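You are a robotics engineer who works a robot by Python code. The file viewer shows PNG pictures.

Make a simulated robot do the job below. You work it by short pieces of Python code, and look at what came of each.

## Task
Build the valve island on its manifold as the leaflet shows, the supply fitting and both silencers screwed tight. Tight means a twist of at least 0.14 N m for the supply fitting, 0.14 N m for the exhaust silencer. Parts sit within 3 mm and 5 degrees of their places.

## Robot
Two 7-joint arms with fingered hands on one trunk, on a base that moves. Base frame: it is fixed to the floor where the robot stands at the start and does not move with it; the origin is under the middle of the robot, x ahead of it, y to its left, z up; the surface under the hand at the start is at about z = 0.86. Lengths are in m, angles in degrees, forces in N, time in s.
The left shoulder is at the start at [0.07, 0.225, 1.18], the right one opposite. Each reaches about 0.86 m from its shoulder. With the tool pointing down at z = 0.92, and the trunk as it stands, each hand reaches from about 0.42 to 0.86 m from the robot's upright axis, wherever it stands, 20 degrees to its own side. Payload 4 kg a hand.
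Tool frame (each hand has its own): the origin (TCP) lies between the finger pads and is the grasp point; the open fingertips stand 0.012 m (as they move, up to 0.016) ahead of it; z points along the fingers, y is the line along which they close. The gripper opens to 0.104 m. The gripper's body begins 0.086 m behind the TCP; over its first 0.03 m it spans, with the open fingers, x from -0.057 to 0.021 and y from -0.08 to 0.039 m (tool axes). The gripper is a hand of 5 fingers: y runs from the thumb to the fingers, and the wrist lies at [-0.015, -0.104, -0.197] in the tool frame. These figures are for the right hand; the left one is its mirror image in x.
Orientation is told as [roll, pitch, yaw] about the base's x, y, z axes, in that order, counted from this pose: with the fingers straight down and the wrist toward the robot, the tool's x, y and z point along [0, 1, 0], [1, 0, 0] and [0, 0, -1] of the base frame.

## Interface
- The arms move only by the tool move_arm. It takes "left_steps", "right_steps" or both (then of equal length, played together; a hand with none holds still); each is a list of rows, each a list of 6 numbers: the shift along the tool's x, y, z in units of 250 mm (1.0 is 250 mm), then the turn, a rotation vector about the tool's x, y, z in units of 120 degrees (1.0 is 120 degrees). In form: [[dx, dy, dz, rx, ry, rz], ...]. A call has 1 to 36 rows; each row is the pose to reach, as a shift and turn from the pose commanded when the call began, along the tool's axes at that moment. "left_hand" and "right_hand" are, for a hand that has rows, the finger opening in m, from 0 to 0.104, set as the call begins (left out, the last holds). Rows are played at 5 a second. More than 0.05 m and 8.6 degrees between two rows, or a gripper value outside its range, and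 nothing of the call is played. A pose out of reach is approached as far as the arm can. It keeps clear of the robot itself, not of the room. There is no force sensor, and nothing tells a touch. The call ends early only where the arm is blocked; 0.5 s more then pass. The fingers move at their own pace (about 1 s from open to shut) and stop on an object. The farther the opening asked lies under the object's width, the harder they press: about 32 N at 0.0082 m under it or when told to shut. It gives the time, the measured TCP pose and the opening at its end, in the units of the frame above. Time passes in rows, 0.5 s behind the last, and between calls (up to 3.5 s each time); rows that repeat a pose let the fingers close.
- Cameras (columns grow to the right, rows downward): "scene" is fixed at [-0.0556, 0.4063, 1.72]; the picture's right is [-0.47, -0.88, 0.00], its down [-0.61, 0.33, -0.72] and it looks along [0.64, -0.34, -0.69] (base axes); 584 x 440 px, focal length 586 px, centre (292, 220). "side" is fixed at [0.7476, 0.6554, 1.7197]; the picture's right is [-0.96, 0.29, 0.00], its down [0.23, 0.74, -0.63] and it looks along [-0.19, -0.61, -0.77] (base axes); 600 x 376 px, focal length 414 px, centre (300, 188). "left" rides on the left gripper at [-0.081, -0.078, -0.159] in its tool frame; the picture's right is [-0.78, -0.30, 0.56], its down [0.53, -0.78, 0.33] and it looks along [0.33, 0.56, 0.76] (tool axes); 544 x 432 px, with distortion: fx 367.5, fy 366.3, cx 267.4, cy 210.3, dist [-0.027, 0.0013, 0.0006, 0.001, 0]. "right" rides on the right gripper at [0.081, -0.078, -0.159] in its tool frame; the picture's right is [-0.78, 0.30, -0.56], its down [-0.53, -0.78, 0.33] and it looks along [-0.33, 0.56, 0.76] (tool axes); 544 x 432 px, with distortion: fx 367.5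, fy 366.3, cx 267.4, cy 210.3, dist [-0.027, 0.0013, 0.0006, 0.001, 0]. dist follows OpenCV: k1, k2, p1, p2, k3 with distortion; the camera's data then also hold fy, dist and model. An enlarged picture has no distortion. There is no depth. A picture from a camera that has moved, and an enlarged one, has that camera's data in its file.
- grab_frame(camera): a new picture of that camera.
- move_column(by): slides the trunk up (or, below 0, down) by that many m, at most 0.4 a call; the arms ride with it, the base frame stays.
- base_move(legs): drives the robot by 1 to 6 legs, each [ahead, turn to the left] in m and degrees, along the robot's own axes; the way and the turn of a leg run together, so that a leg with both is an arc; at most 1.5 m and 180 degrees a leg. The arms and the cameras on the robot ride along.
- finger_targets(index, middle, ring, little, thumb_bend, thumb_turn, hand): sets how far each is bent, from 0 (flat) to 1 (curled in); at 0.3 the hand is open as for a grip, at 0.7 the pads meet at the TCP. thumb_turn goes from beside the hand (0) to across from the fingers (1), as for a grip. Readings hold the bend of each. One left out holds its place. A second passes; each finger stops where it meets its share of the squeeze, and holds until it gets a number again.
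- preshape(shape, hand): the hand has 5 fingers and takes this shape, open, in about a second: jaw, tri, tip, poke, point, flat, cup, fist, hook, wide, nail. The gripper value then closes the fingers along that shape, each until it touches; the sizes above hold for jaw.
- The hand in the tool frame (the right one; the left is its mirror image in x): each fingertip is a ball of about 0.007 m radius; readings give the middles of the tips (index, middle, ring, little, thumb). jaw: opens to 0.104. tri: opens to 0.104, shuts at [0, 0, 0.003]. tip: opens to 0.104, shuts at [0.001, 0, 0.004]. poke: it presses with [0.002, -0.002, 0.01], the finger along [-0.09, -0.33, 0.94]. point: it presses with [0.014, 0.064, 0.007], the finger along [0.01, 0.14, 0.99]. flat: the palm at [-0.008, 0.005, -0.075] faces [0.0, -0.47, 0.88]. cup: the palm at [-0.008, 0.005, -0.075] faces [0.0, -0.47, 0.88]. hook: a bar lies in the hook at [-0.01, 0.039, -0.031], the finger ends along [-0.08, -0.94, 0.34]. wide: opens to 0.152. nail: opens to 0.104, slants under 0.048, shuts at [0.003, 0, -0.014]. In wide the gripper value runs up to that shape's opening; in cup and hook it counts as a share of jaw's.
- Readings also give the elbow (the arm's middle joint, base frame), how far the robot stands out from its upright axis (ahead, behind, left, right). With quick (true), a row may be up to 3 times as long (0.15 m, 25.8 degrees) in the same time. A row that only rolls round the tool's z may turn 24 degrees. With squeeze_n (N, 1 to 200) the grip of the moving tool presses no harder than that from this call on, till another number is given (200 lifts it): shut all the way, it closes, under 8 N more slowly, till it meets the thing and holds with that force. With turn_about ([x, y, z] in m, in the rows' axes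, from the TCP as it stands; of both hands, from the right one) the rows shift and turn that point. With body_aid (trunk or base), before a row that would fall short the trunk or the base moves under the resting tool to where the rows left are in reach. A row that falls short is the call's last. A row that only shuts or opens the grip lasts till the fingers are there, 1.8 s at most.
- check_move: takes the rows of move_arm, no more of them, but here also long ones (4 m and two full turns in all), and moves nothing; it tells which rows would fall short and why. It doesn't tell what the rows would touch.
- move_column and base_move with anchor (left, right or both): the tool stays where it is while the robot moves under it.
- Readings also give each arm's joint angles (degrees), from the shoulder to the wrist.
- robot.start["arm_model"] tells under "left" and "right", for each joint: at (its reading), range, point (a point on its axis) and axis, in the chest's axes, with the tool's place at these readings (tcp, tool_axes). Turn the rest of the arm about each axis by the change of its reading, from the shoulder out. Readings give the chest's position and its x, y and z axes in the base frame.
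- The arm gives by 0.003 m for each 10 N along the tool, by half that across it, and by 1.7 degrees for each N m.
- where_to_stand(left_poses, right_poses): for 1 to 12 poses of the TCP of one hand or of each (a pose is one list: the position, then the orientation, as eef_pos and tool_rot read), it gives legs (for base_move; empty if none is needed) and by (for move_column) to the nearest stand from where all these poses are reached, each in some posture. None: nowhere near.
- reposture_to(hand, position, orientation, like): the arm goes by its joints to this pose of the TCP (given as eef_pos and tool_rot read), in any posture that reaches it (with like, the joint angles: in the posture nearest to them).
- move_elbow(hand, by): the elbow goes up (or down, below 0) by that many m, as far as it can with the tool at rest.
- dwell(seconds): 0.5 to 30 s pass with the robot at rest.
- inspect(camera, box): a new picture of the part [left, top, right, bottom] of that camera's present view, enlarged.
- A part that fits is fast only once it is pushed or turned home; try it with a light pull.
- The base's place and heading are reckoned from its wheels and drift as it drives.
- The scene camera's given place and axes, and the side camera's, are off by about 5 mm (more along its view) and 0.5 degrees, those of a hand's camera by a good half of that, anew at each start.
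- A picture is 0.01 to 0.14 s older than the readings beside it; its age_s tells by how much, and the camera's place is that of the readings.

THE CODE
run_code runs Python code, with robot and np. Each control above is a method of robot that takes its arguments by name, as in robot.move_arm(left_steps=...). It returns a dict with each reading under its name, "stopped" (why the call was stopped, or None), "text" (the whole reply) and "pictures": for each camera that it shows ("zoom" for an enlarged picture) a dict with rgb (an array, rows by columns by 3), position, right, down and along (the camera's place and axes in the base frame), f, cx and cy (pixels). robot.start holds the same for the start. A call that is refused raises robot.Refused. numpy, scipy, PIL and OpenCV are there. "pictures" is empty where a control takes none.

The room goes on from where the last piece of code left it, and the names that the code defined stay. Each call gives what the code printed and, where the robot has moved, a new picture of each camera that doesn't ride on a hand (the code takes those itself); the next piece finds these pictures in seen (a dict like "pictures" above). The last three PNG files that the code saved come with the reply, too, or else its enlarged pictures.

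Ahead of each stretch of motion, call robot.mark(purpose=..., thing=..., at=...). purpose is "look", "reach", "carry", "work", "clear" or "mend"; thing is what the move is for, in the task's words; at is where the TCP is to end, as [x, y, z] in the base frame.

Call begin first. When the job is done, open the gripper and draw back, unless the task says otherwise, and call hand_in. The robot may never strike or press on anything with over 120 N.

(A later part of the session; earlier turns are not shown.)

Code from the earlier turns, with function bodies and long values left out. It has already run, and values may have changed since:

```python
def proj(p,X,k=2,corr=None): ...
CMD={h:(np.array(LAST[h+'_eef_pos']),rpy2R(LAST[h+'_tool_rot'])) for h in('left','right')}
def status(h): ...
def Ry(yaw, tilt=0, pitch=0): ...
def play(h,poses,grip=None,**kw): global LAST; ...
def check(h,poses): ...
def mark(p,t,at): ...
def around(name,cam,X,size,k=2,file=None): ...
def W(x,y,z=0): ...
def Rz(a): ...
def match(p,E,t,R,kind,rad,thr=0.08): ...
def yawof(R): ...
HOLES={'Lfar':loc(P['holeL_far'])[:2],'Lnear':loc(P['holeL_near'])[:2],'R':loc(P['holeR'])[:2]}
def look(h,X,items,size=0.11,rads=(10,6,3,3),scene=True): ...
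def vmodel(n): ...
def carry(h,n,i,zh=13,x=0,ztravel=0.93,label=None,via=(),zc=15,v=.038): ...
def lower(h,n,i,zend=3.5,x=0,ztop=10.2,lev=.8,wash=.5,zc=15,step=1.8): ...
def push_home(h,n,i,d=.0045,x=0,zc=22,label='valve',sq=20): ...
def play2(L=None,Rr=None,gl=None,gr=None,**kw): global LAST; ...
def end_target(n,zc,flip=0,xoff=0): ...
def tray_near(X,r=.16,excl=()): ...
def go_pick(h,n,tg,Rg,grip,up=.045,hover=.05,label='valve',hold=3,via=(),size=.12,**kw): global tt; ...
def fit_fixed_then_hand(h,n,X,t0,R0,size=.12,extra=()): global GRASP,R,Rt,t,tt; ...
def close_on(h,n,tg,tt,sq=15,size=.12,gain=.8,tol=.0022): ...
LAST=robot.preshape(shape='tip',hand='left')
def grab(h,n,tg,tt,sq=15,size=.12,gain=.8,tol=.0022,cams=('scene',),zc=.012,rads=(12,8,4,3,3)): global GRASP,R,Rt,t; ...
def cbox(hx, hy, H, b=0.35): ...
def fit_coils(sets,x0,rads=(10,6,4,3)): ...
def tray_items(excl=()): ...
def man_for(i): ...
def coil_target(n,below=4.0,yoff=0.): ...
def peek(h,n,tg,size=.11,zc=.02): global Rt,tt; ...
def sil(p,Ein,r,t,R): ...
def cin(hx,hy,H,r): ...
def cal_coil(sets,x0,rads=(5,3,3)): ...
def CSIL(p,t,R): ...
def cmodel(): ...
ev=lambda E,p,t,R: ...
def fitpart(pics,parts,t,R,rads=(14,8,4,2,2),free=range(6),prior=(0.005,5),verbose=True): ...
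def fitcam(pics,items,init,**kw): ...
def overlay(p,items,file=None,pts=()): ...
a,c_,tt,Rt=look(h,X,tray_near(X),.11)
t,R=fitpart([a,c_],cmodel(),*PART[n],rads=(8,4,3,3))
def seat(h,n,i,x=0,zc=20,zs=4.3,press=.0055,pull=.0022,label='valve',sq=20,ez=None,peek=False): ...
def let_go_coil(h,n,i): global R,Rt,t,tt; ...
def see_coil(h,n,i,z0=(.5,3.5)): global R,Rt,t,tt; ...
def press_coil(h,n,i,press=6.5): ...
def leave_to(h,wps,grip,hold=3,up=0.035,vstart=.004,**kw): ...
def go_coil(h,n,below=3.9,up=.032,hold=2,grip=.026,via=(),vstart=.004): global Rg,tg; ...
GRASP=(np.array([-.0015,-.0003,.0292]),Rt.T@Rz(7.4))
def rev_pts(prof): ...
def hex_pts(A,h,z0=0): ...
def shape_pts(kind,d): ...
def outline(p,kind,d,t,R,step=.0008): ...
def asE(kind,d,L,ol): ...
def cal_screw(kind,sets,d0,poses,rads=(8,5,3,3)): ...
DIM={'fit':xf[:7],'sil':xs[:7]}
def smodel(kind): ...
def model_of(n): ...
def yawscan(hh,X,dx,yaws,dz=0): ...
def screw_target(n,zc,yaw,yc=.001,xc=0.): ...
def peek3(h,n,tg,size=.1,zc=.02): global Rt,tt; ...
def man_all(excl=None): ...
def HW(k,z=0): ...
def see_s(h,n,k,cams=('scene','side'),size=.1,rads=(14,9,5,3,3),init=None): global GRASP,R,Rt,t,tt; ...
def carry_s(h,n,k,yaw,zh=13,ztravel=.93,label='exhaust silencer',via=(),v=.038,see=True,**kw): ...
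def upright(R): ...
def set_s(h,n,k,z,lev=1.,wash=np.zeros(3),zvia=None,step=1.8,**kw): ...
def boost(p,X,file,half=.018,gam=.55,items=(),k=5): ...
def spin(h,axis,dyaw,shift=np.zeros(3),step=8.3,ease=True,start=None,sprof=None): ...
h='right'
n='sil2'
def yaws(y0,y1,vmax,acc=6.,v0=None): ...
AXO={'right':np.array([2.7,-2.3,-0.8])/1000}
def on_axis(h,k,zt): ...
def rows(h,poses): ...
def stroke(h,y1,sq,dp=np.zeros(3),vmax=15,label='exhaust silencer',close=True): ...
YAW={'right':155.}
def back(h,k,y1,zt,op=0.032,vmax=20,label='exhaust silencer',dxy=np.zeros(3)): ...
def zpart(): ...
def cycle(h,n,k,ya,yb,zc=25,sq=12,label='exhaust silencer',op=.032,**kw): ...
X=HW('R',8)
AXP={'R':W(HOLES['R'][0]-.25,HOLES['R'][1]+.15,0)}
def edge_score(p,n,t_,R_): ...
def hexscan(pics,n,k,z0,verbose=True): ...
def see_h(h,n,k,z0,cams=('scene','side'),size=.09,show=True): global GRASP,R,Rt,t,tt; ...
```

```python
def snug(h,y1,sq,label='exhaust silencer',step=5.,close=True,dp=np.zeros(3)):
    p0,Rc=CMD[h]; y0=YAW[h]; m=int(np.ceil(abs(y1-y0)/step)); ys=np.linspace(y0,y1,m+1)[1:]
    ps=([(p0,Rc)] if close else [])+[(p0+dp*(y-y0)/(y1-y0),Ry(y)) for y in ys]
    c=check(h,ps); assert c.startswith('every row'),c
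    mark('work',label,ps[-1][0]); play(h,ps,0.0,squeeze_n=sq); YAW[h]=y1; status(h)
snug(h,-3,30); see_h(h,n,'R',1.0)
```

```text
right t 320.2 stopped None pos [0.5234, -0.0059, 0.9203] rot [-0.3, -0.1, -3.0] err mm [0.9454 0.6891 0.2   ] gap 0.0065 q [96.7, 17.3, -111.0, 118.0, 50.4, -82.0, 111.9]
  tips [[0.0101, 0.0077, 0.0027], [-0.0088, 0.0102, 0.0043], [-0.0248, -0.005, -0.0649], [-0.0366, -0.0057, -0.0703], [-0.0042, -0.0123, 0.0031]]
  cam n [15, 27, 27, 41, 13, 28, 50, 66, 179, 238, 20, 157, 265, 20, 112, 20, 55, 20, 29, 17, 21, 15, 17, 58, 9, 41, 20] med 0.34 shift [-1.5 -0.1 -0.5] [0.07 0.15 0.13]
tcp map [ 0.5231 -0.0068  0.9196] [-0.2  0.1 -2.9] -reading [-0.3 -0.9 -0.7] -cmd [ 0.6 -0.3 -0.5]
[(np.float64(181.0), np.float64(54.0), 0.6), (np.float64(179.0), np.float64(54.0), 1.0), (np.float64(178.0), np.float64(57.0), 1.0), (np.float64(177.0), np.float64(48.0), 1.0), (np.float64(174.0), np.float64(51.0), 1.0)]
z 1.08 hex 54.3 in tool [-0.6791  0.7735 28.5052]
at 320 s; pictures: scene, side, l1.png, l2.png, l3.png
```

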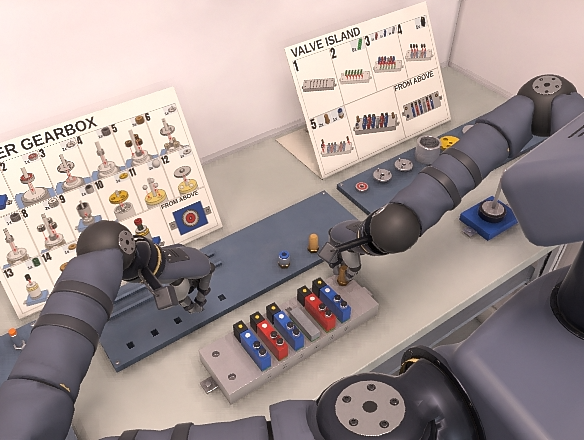

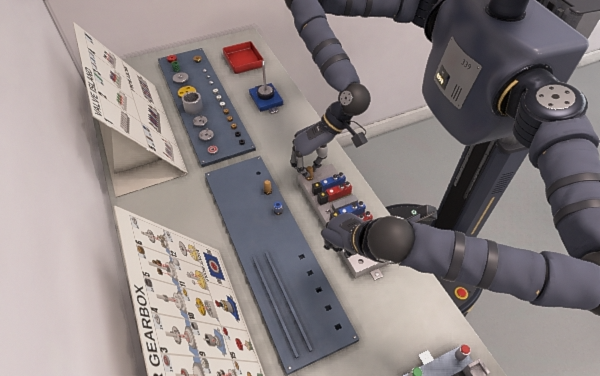

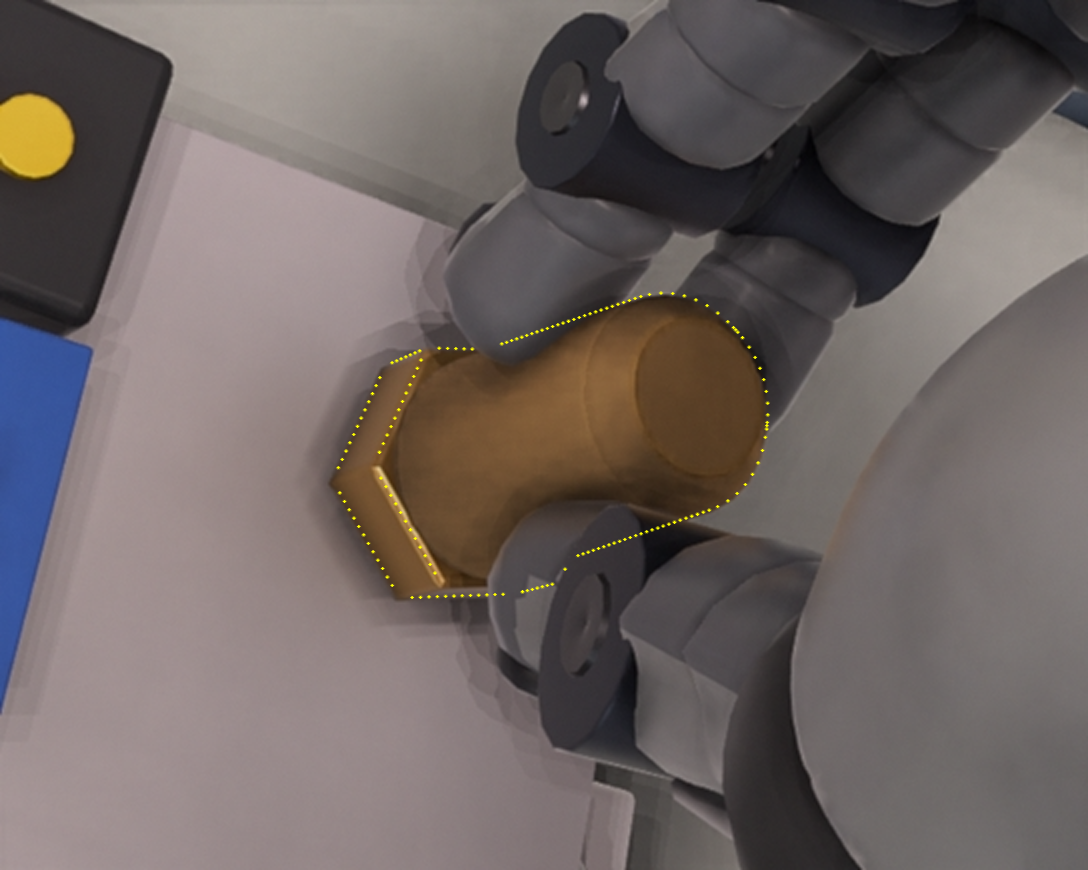

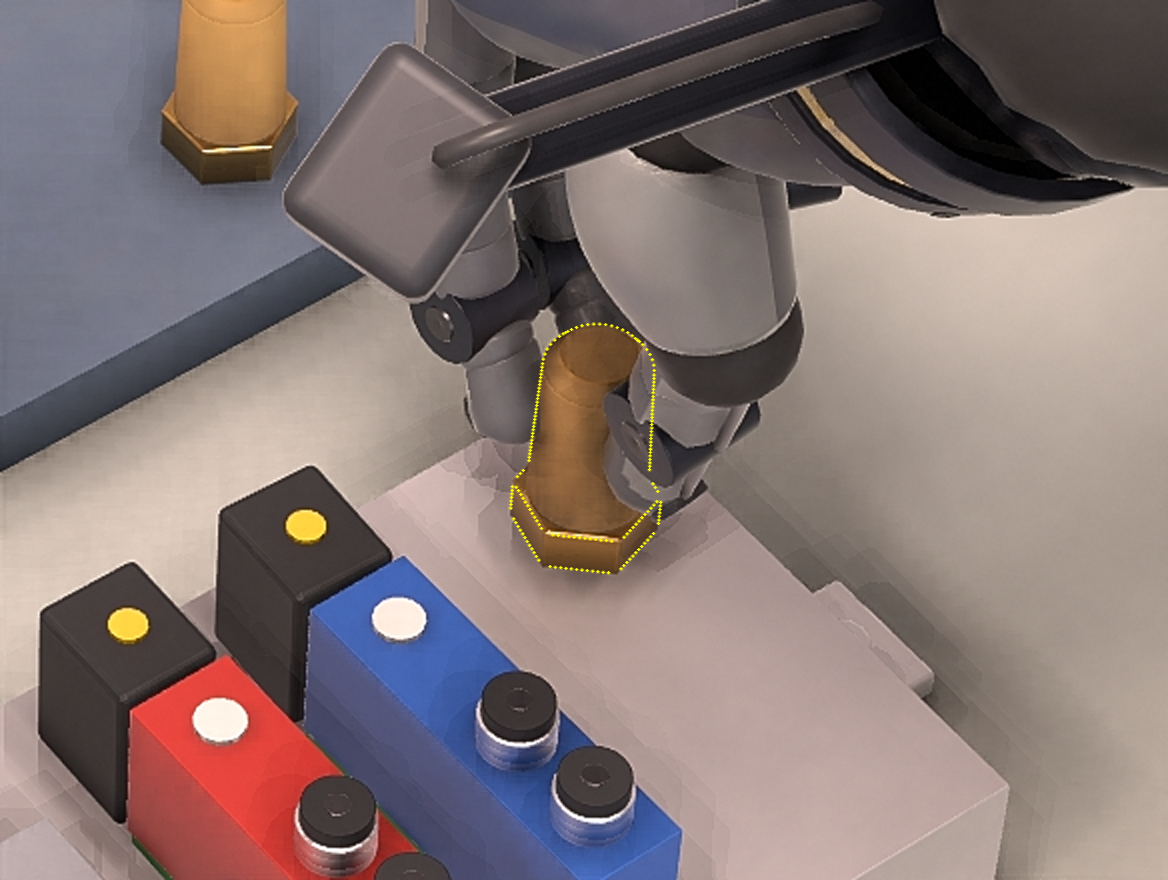

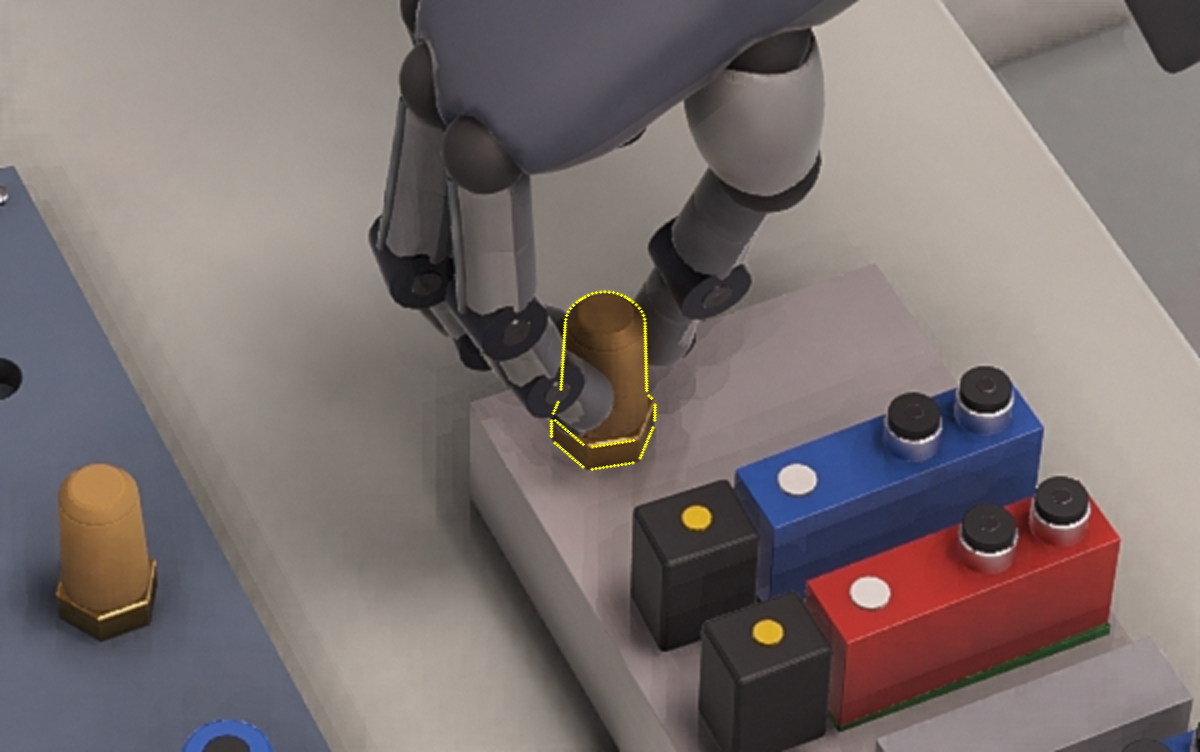

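```python
print(LAST['right_bend'])
def regrip_at(h,k,y1,zt,xc,yc=.0005,op=.032,sq=20,label='exhaust silencer',off=None):
    p0,Rc=CMD[h]; y0=YAW[h]; off=AXO[h] if off is None else off
    pc=AXP[k]+[0,0,(zt+3.5)/1000]-off-Ry(y1)@np.array([xc,yc,0]); m=int(np.ceil(abs(y1-y0)/8.4)); us=np.linspace(0,1,m+1)[1:]
    ps=[(p0,Rc)]+[(p0+(pc-p0)*u,Ry(y0+(y1-y0)*u)) for u in us]
    c=check(h,ps); assert c.startswith('every row'),c
    mark('reach',label,pc); play(h,ps,op,squeeze_n=sq); YAW[h]=y1; status(h)
regrip_at(h,'R',30,25,-.005,off=np.array([.6,-1.2,-.6])/1000)
see_h(h,n,'R',1.0,show=False); print(LAST['right_bend'])
```

```text
[0.7, 0.68, 1.0, 1.0, 0.65, 1.0]
right t 322.5 stopped None pos [0.5203, -0.0025, 0.9198] rot [-0.2, 0.0, 30.3] err mm [ 0.0457 -0.1075  0.7   ] gap 0.0341 q [100.2, 26.0, -115.3, 120.1, 47.5, -55.7, 81.9]
  tips [[0.0093, 0.0234, 0.0041], [-0.0091, 0.0237, 0.0033], [-0.025, -0.0073, -0.0562], [-0.0357, -0.008, -0.0624], [0.0002, -0.0243, 0.0029]]
  cam n [22, 22, 22, 39, 77, 8, 68, 197, 208, 210, 20, 102, 20, 26, 23, 153, 124, 230, 20, 56, 56, 20, 107, 145, 20, 25, 43, 124, 20, 114, 20, 113, 20, 44] med 0.36 shift [-0.4 -0.1 -1. ] [-0.33 -0.01 -0.06]
tcp map [ 0.5206 -0.0035  0.9185] [-0.5  0.2 30.2] -reading [ 0.3 -1.  -1.3] -cmd [ 0.4 -1.1 -0.6]
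[(np.float64(153.0), np.float64(54.0), 0.6), (np.float64(150.0), np.float64(48.0), 1.4), (np.float64(149.0), np.float64(54.0), 1.0), (np.float64(148.0), np.float64(48.0), 1.0), (np.float64(148.0), np.float64(57.0), 0.6)]
z 0.91 hex 54.9 in tool [-5.0034  0.6969 27.6143]
[0.58, 0.57, 0.95, 0.96, 0.56, 1.0]
at 323 s; pictures: scene, side, 1458_zoom.png, 1460_zoom.png, 1462_zoom.png
```

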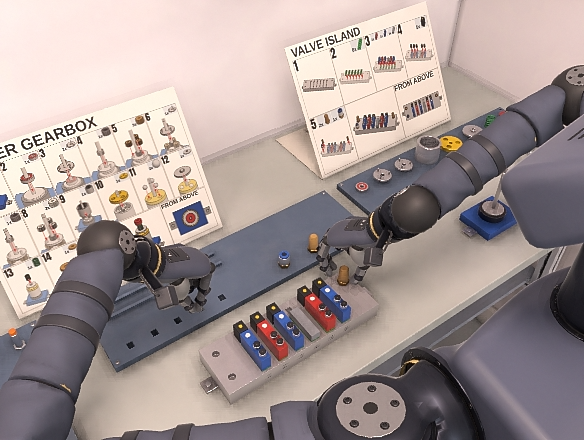

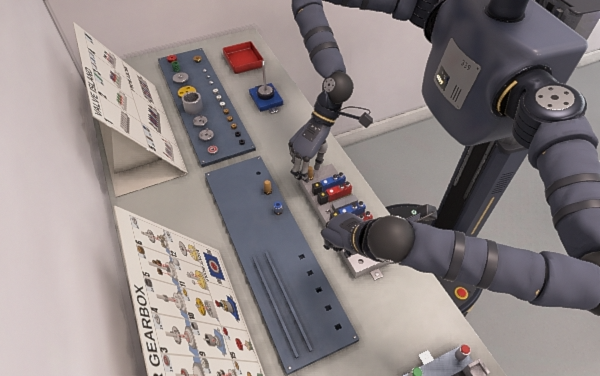

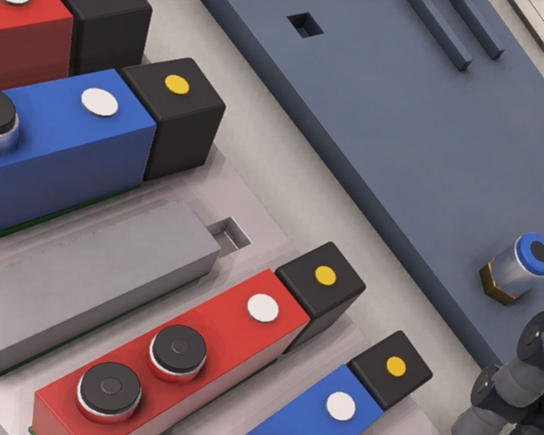

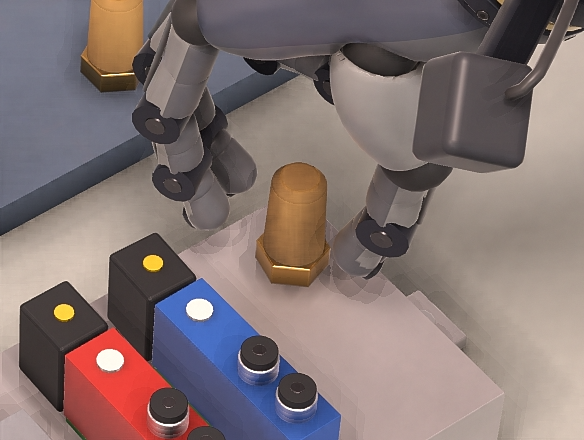

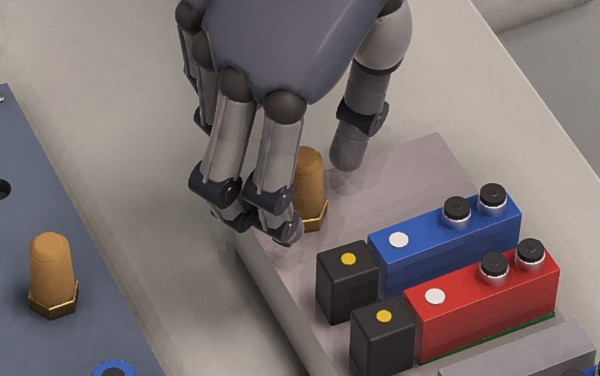

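```python
mark('work','exhaust silencer',CMD[h][0])
LAST=robot.finger_targets(middle=0.8,thumb_bend=0.8,hand='right'); status(h); print(LAST['right_bend'])
see_h(h,n,'R',1.0)
```

```text
right t 323.6 stopped None pos [0.5184, -0.0037, 0.9184] rot [-0.2, 0.2, 30.5] err mm [-1.8543 -1.3075 -0.7   ] gap 0.0183 q [100.2, 26.2, -115.4, 120.4, 47.5, -55.8, 81.9]
  tips [[0.0093, 0.0234, 0.0041], [-0.0109, 0.0141, 0.0013], [-0.025, -0.0073, -0.0562], [-0.0357, -0.008, -0.0624], [0.002, -0.0101, 0.0022]]
[0.58, 0.67, 0.95, 0.96, 0.65, 1.0]
  cam n [16, 21, 21, 8, 70, 74, 186, 208, 210, 20, 28, 12, 26, 23, 161, 129, 251, 20, 67, 67, 20, 110, 150, 20, 22, 44, 66, 20, 113, 20, 114, 20, 43] med 0.34 shift [-1.3 -0.4 -0.1] [-0.37 -0.03 -0.05]
tcp map [ 0.5177 -0.005   0.9177] [-0.5  0.4 30.5] -reading [-0.7 -1.3 -0.7] -cmd [-2.6 -2.6 -1.4]
[(np.float64(139.0), np.float64(54.0), 0.6), (np.float64(139.0), np.float64(54.0), 1.0), (np.float64(135.0), np.float64(51.0), 1.0), (np.float64(133.0), np.float64(48.0), 1.0), (np.float64(132.0), np.float64(51.0), 0.6)]
z 0.9 hex 53.9 in tool [-5.1451  4.0959 26.7737]
at 324 s; pictures: scene, side, l1.png, l2.png, l3.png
```

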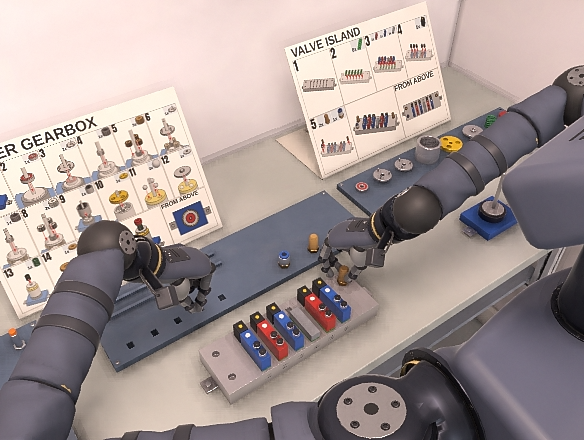

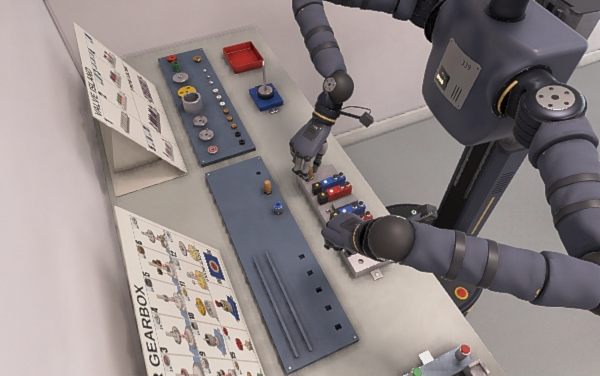

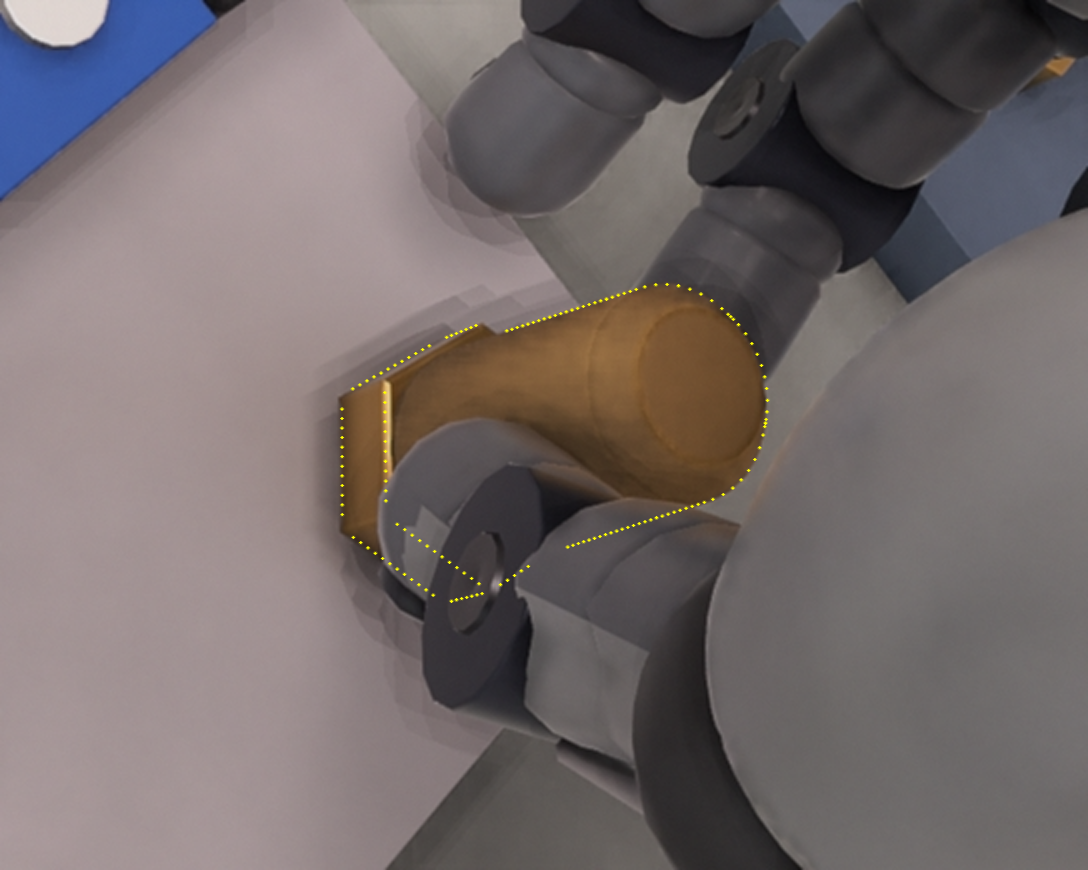

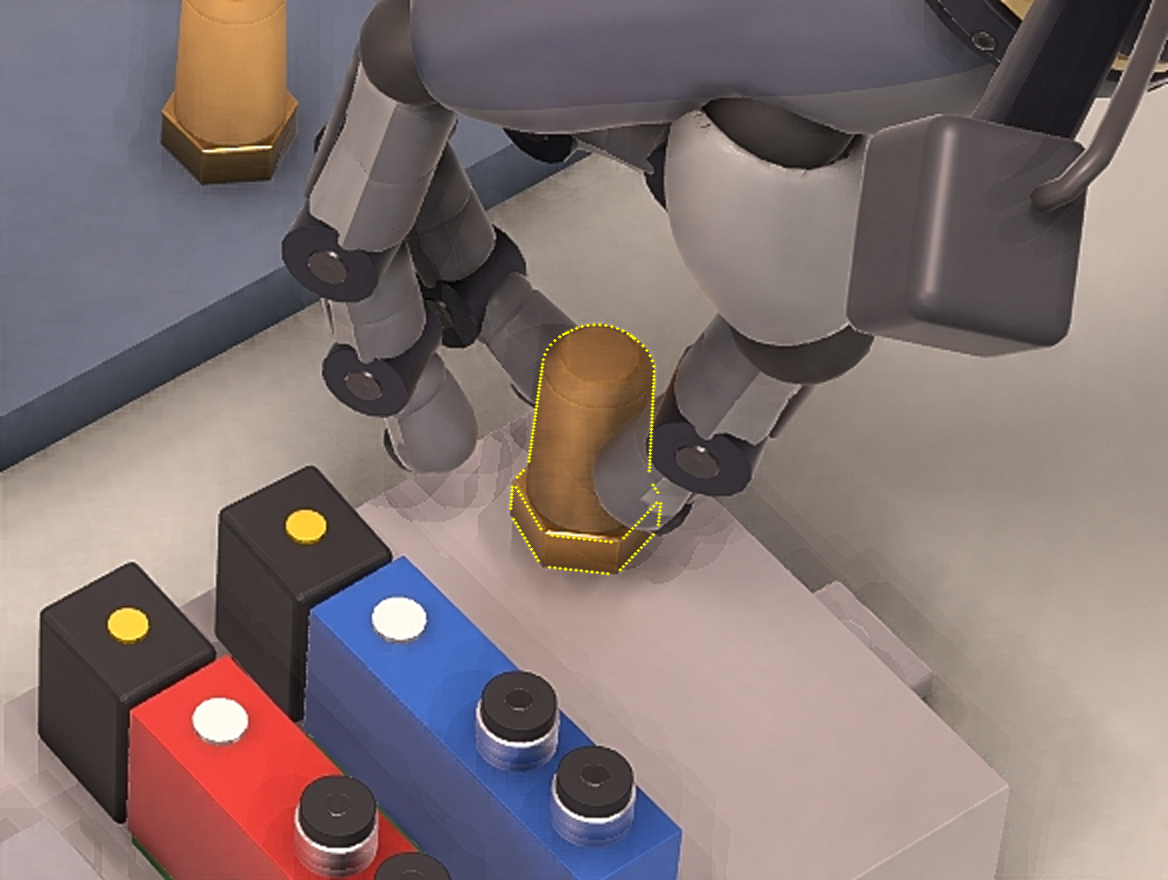

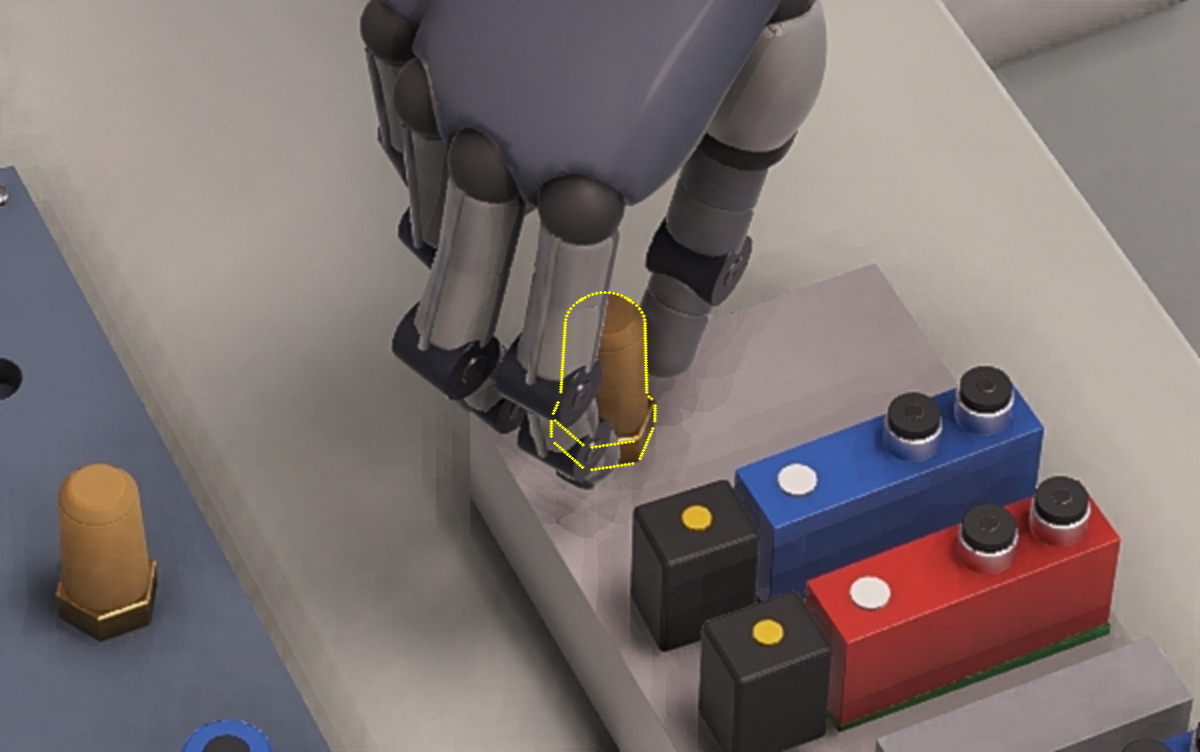

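```python
def twist(h,k,dyaw,off,label='exhaust silencer',step=6.,**kw):
    ps=spin(h,AXP[k]-off,dyaw,step=step,ease=False); c=check(h,ps); assert c.startswith('every row'),c
    mark('work',label,ps[-1][0]); play(h,ps,**kw); YAW[h]+=dyaw; status(h); print(LAST[h+'_bend'])
twist(h,'R',-30,np.array([.4,-1.1,0])/1000); see_h(h,n,'R',1.0)
```

```text
right t 325.0 stopped None pos [0.5212, 0.0007, 0.919] rot [-0.1, 0.4, 0.7] err mm [-1.5641  2.0861 -0.1   ] gap 0.0195 q [97.1, 17.6, -110.9, 118.1, 50.4, -79.6, 108.9]
  tips [[0.0093, 0.0234, 0.0041], [-0.0109, 0.0141, 0.0013], [-0.025, -0.0073, -0.0562], [-0.0357, -0.008, -0.0624], [-0.0002, -0.0095, 0.0026]]
[0.58, 0.67, 0.95, 0.96, 0.66, 1.0]
  cam n [22, 29, 29, 30, 20, 10, 65, 105, 208, 270, 20, 157, 261, 20, 113, 20, 72, 20, 28, 24, 41, 42, 50, 68, 14, 108, 20, 35] med 0.39 shift [-1.2 -0.9 -0.7] [-0.01  0.19  0.07]
tcp map [ 0.5202 -0.0012  0.9177] [-0.1  0.6  0.8] -reading [-1.  -1.9 -1.3] -cmd [-2.6  0.2 -1.4]
[(np.float64(155.0), np.float64(57.0), 1.0), (np.float64(152.0), np.float64(54.0), 1.0), (np.float64(149.0), np.float64(54.0), 0.6), (np.float64(148.0), np.float64(51.0), 1.0), (np.float64(146.0), np.float64(51.0), 1.4)]
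z 0.96 hex 56.4 in tool [-6.4671  3.8078 26.6791]
at 325 s; pictures: scene, side, l1.png, l2.png, l3.png
```

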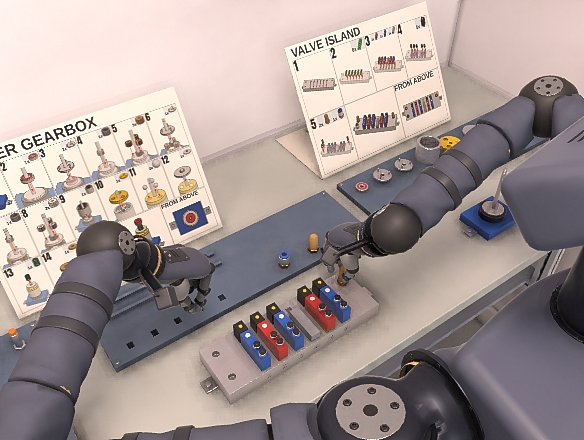

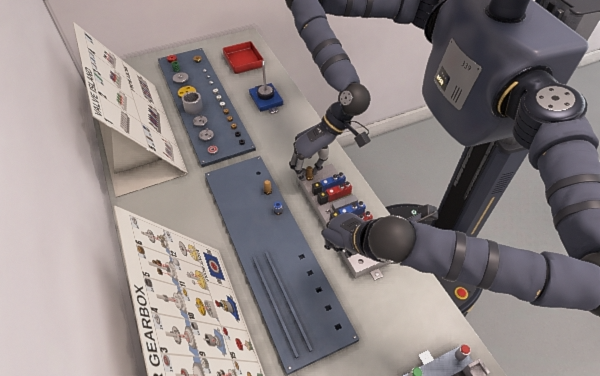

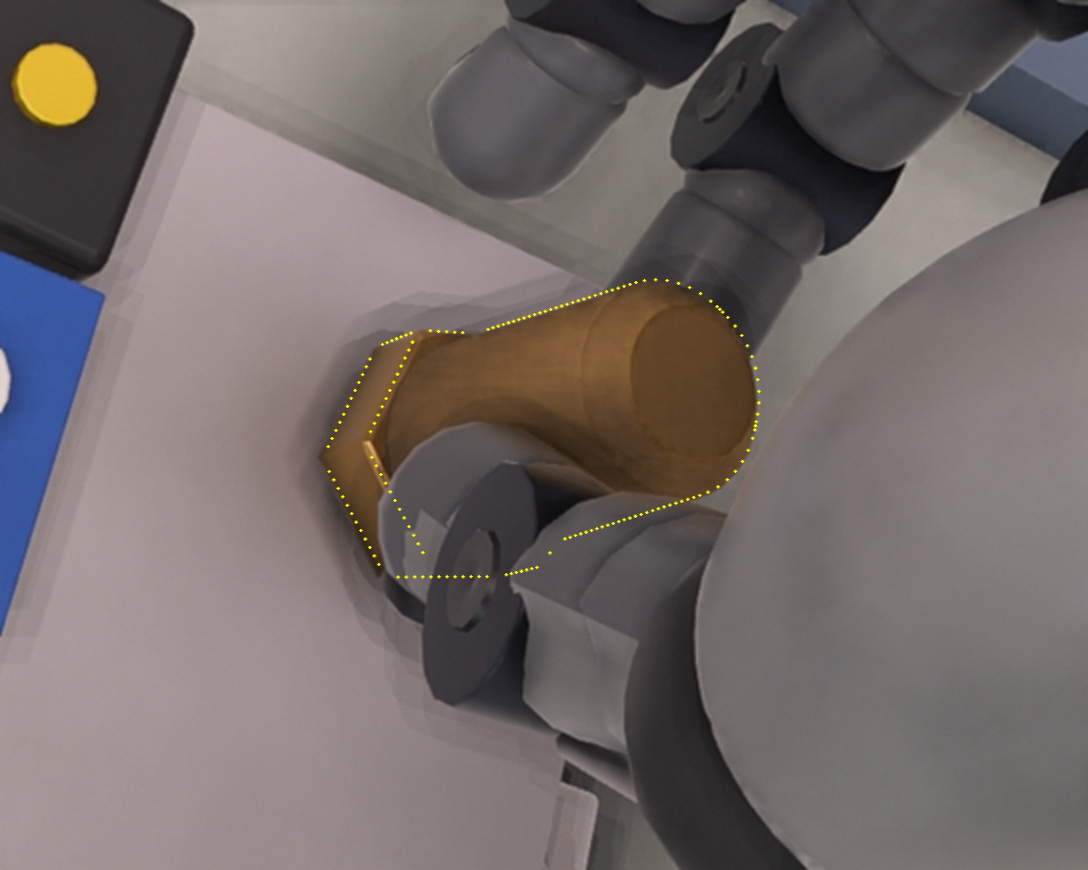

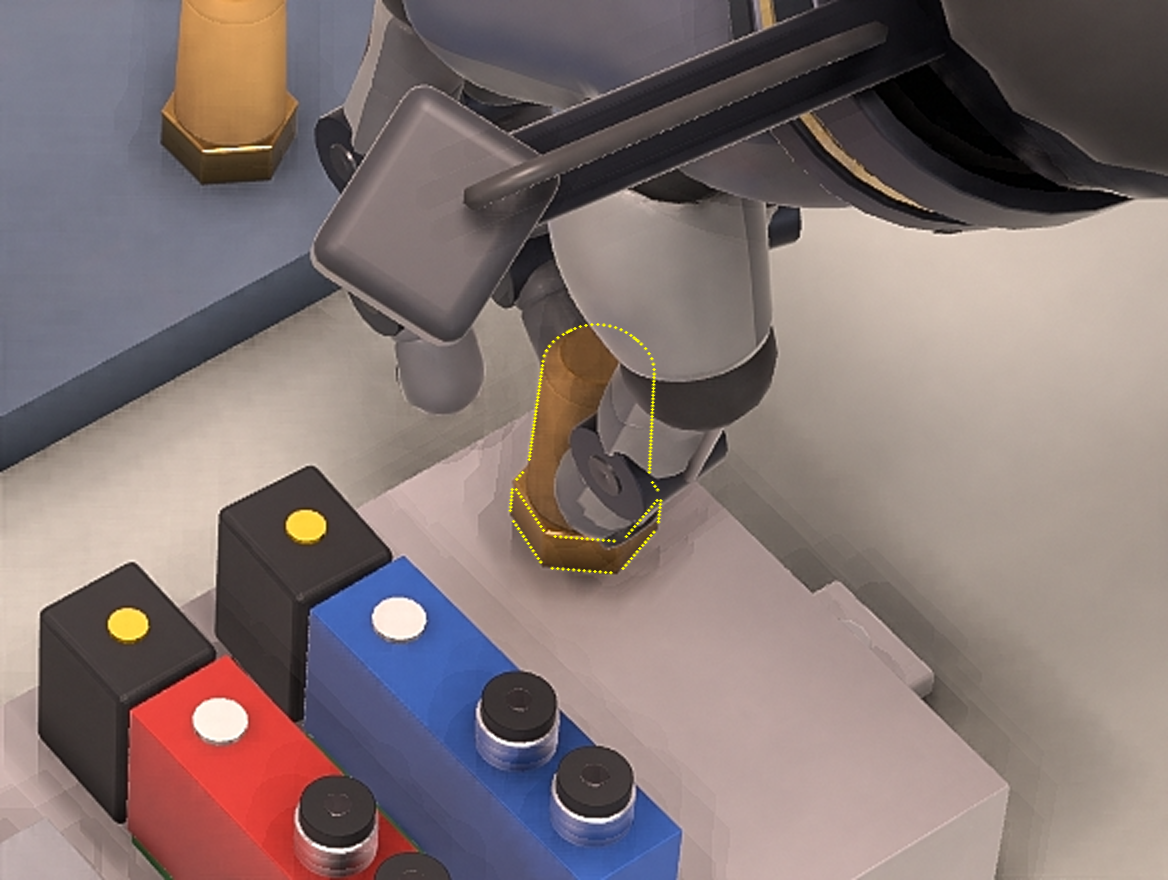

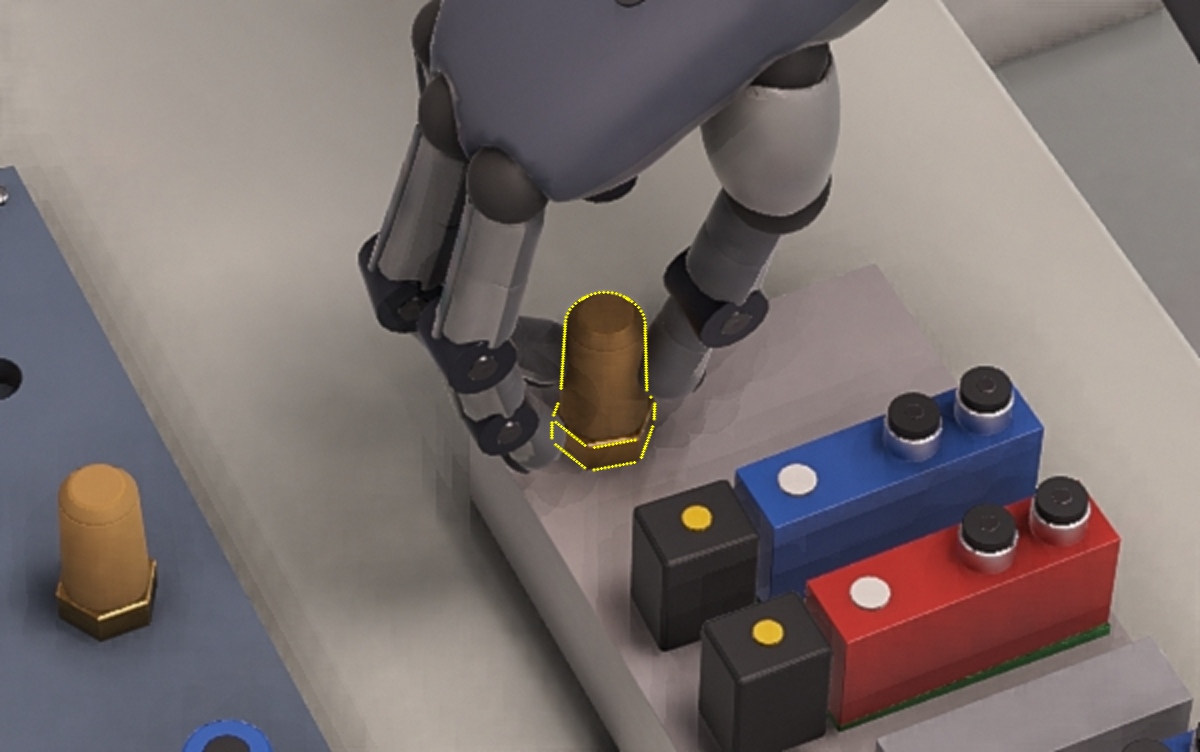

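```python
p0,Rc=CMD[h]; p1=p0+Rc@np.array([0,-.003,0])
mark('work','exhaust silencer',p1)
play(h,[(p1,Rc)]*2,squeeze_n=32); status(h); print(LAST[h+'_bend']); see_h(h,n,'R',1.0,show=False)
LAST=robot.finger_targets(middle=0.85,thumb_bend=0.85,hand='right'); status(h); print(LAST['right_bend'])
see_h(h,n,'R',1.0)
```

```text
right t 325.5 stopped None pos [0.5197, -0.0005, 0.9194] rot [-0.2, 0.2, 0.7] err mm [-0.0641  0.8861  0.3   ] gap 0.0192 q [97.0, 17.6, -110.9, 118.4, 50.3, -79.9, 109.1]
  tips [[0.0093, 0.0234, 0.0041], [-0.0116, 0.0151, 0.0013], [-0.025, -0.0073, -0.0562], [-0.0357, -0.008, -0.0624], [-0.0002, -0.0095, 0.0026]]
[0.58, 0.66, 0.95, 0.96, 0.66, 1.0]
  cam n [20, 29, 29, 30, 20, 9, 68, 103, 208, 270, 20, 158, 262, 20, 111, 20, 69, 20, 28, 25, 43, 43, 52, 70, 16, 108, 20, 35] med 0.4 shift [-0.1  0.4 -0.8] [0.06 0.28 0.01]
tcp map [ 0.5195 -0.0014  0.9177] [-0.1  0.5  0.7] -reading [-0.2 -0.9 -1.7] -cmd [-0.3 -0.  -1.4]
[(np.float64(151.0), np.float64(57.0), 1.0), (np.float64(151.0), np.float64(54.0), 1.0), (np.float64(148.0), np.float64(54.0), 0.6), (np.float64(143.0), np.float64(0.0), 1.0), (np.float64(143.0), np.float64(57.0), 1.4)]
z 1.0 hex 56.8 in tool [-6.2371  4.4655 26.6896]
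right t 326.4 stopped None pos [0.5199, -0.0006, 0.9198] rot [-0.2, 0.2, 0.6] err mm [0.1359 0.7861 0.7   ] gap 0.019 q [97.0, 17.6, -110.8, 118.3, 50.4, -79.9, 109.1]
  tips [[0.0093, 0.0234, 0.0041], [-0.0116, 0.0151, 0.0013], [-0.025, -0.0073, -0.0562], [-0.0357, -0.008, -0.0624], [-0.001, -0.01, 0.0027]]
[0.58, 0.66, 0.95, 0.96, 0.68, 1.0]
  cam n [22, 29, 29, 30, 20, 12, 70, 106, 208, 270, 20, 158, 266, 20, 112, 20, 71, 20, 29, 24, 42, 42, 50, 68, 16, 108, 20, 34] med 0.39 shift [-0.1  0.3 -0.6] [0.07 0.31 0.  ]
tcp map [ 0.5196 -0.0015  0.9181] [-0.1  0.5  0.6] -reading [-0.3 -0.9 -1.7] -cmd [-0.1 -0.1 -1. ]
[(np.float64(155.0), np.float64(57.0), 1.0), (np.float64(148.0), np.float64(54.0), 1.0), (np.float64(146.0), np.float64(0.0), 1.4), (np.float64(145.0), np.float64(0.0), 1.0), (np.float64(145.0), np.float64(54.0), 0.6)]
z 1.01 hex 55.2 in tool [-6.1494  4.3204 27.0915]
at 326 s; pictures: scene, side, l1.png, l2.png, l3.png
```

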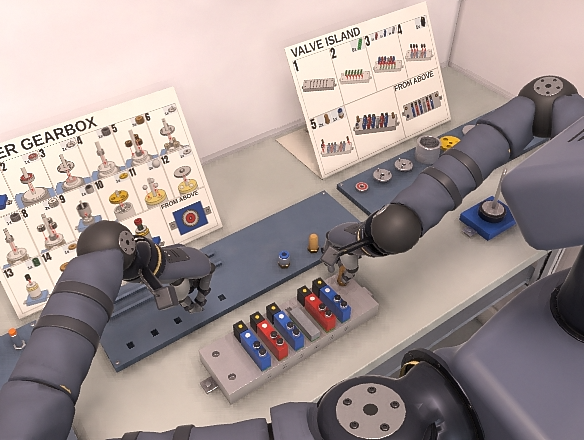

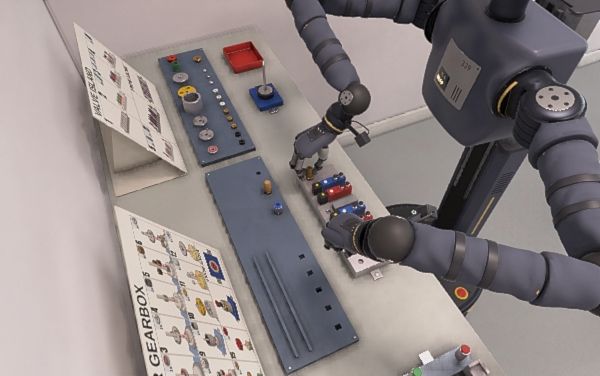

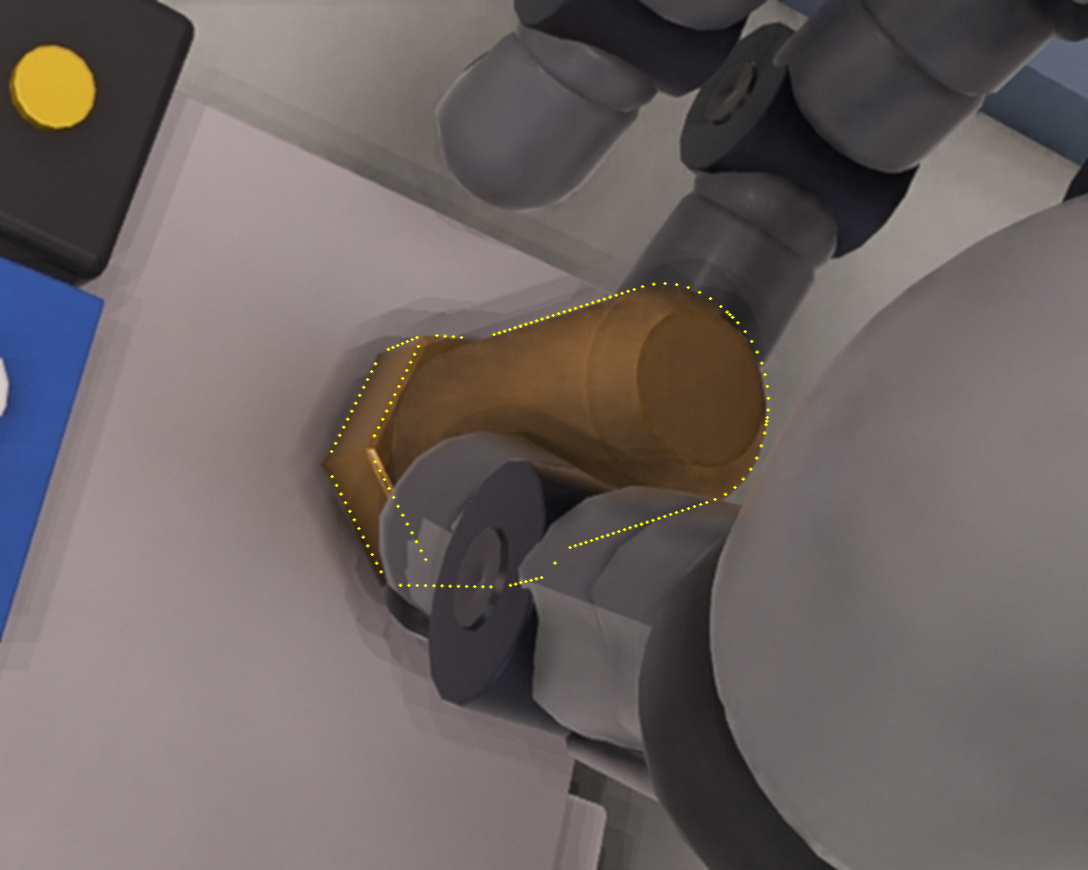

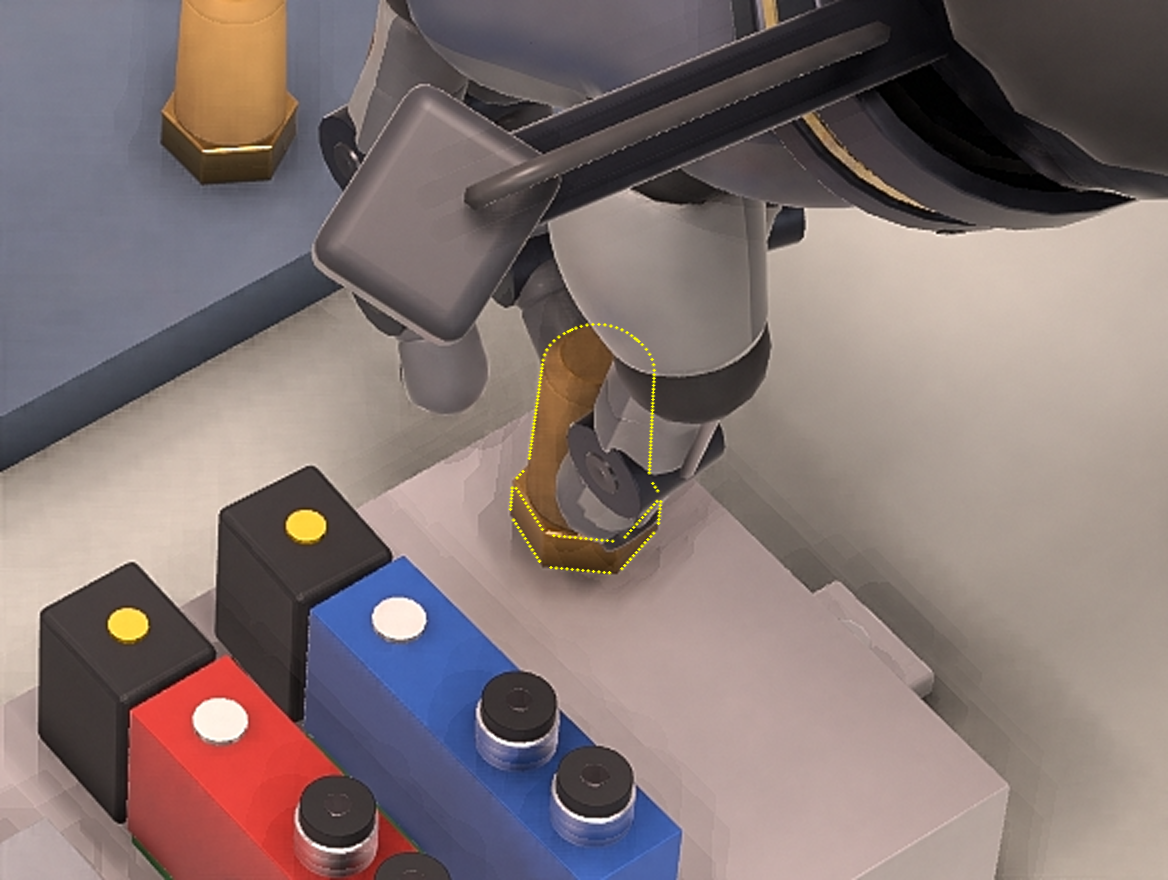

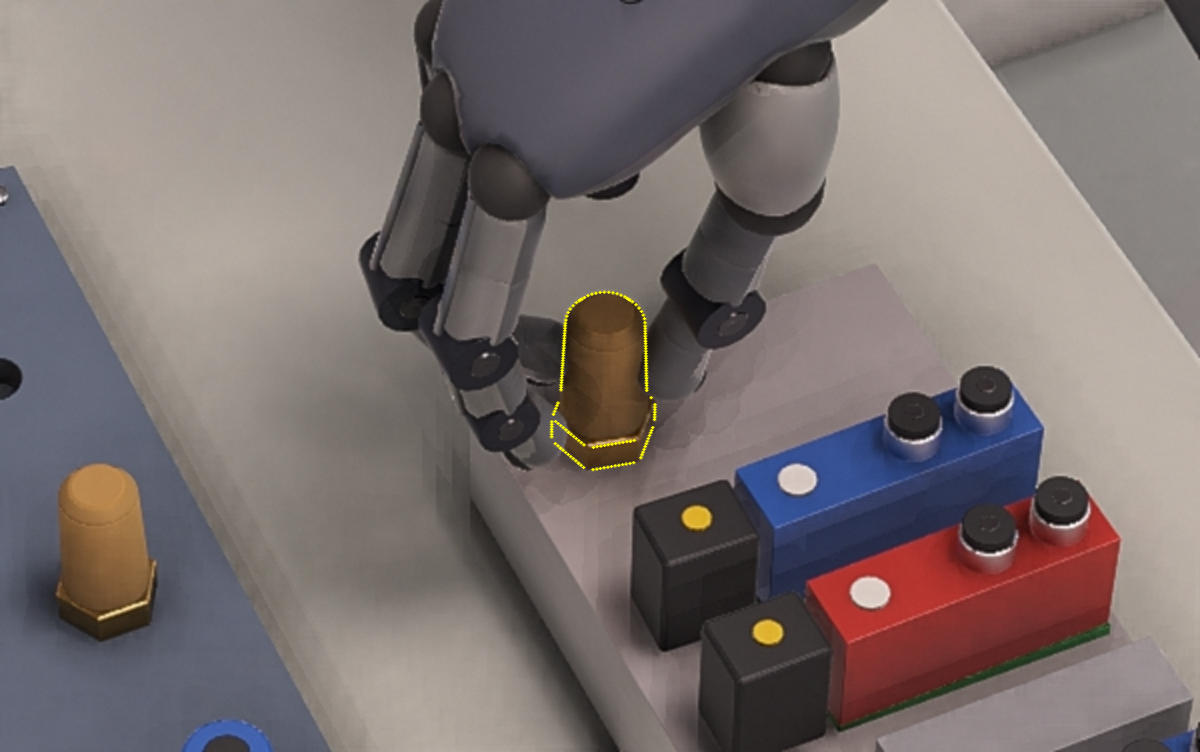

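```python
twist(h,'R',-36,np.array([.4,-1.1,0])/1000,step=7.2); see_h(h,n,'R',1.0)
```

```text
right t 327.8 stopped None pos [0.5227, -0.0004, 0.9205] rot [-0.2, -0.1, -35.7] err mm [-0.8047 -0.1531  1.4   ] gap 0.0208 q [92.4, 7.4, -106.0, 107.0, 62.2, -101.5, 136.1]
  tips [[0.0093, 0.0234, 0.0041], [-0.0099, 0.0155, 0.0014], [-0.025, -0.0073, -0.0562], [-0.0357, -0.008, -0.0624], [-0.0028, -0.0094, 0.0031]]
[0.58, 0.66, 0.95, 0.96, 0.68, 1.0]
  cam n [20, 21, 51, 43, 13, 24, 48, 47, 78, 164, 20, 102, 200, 20, 121, 20, 129, 20] med 0.43 shift [ 0.2  0.6 -0.3] [-0.18  0.35  0.2 ]
tcp map [ 0.5227 -0.0009  0.9189] [ -0.6   0.1 -35.5] -reading [ 0.  -0.5 -1.6] -cmd [-0.8 -0.7 -0.2]
[(np.float64(160.0), np.float64(48.0), 1.0), (np.float64(159.0), np.float64(51.0), 1.0), (np.float64(157.0), np.float64(48.0), 1.4), (np.float64(154.0), np.float64(51.0), 1.4), (np.float64(151.0), np.float64(54.0), 1.0)]
z 1.07 hex 50.0 in tool [-4.6324  4.8232 27.8518]
at 328 s; pictures: scene, side, l1.png, l2.png, l3.png
```

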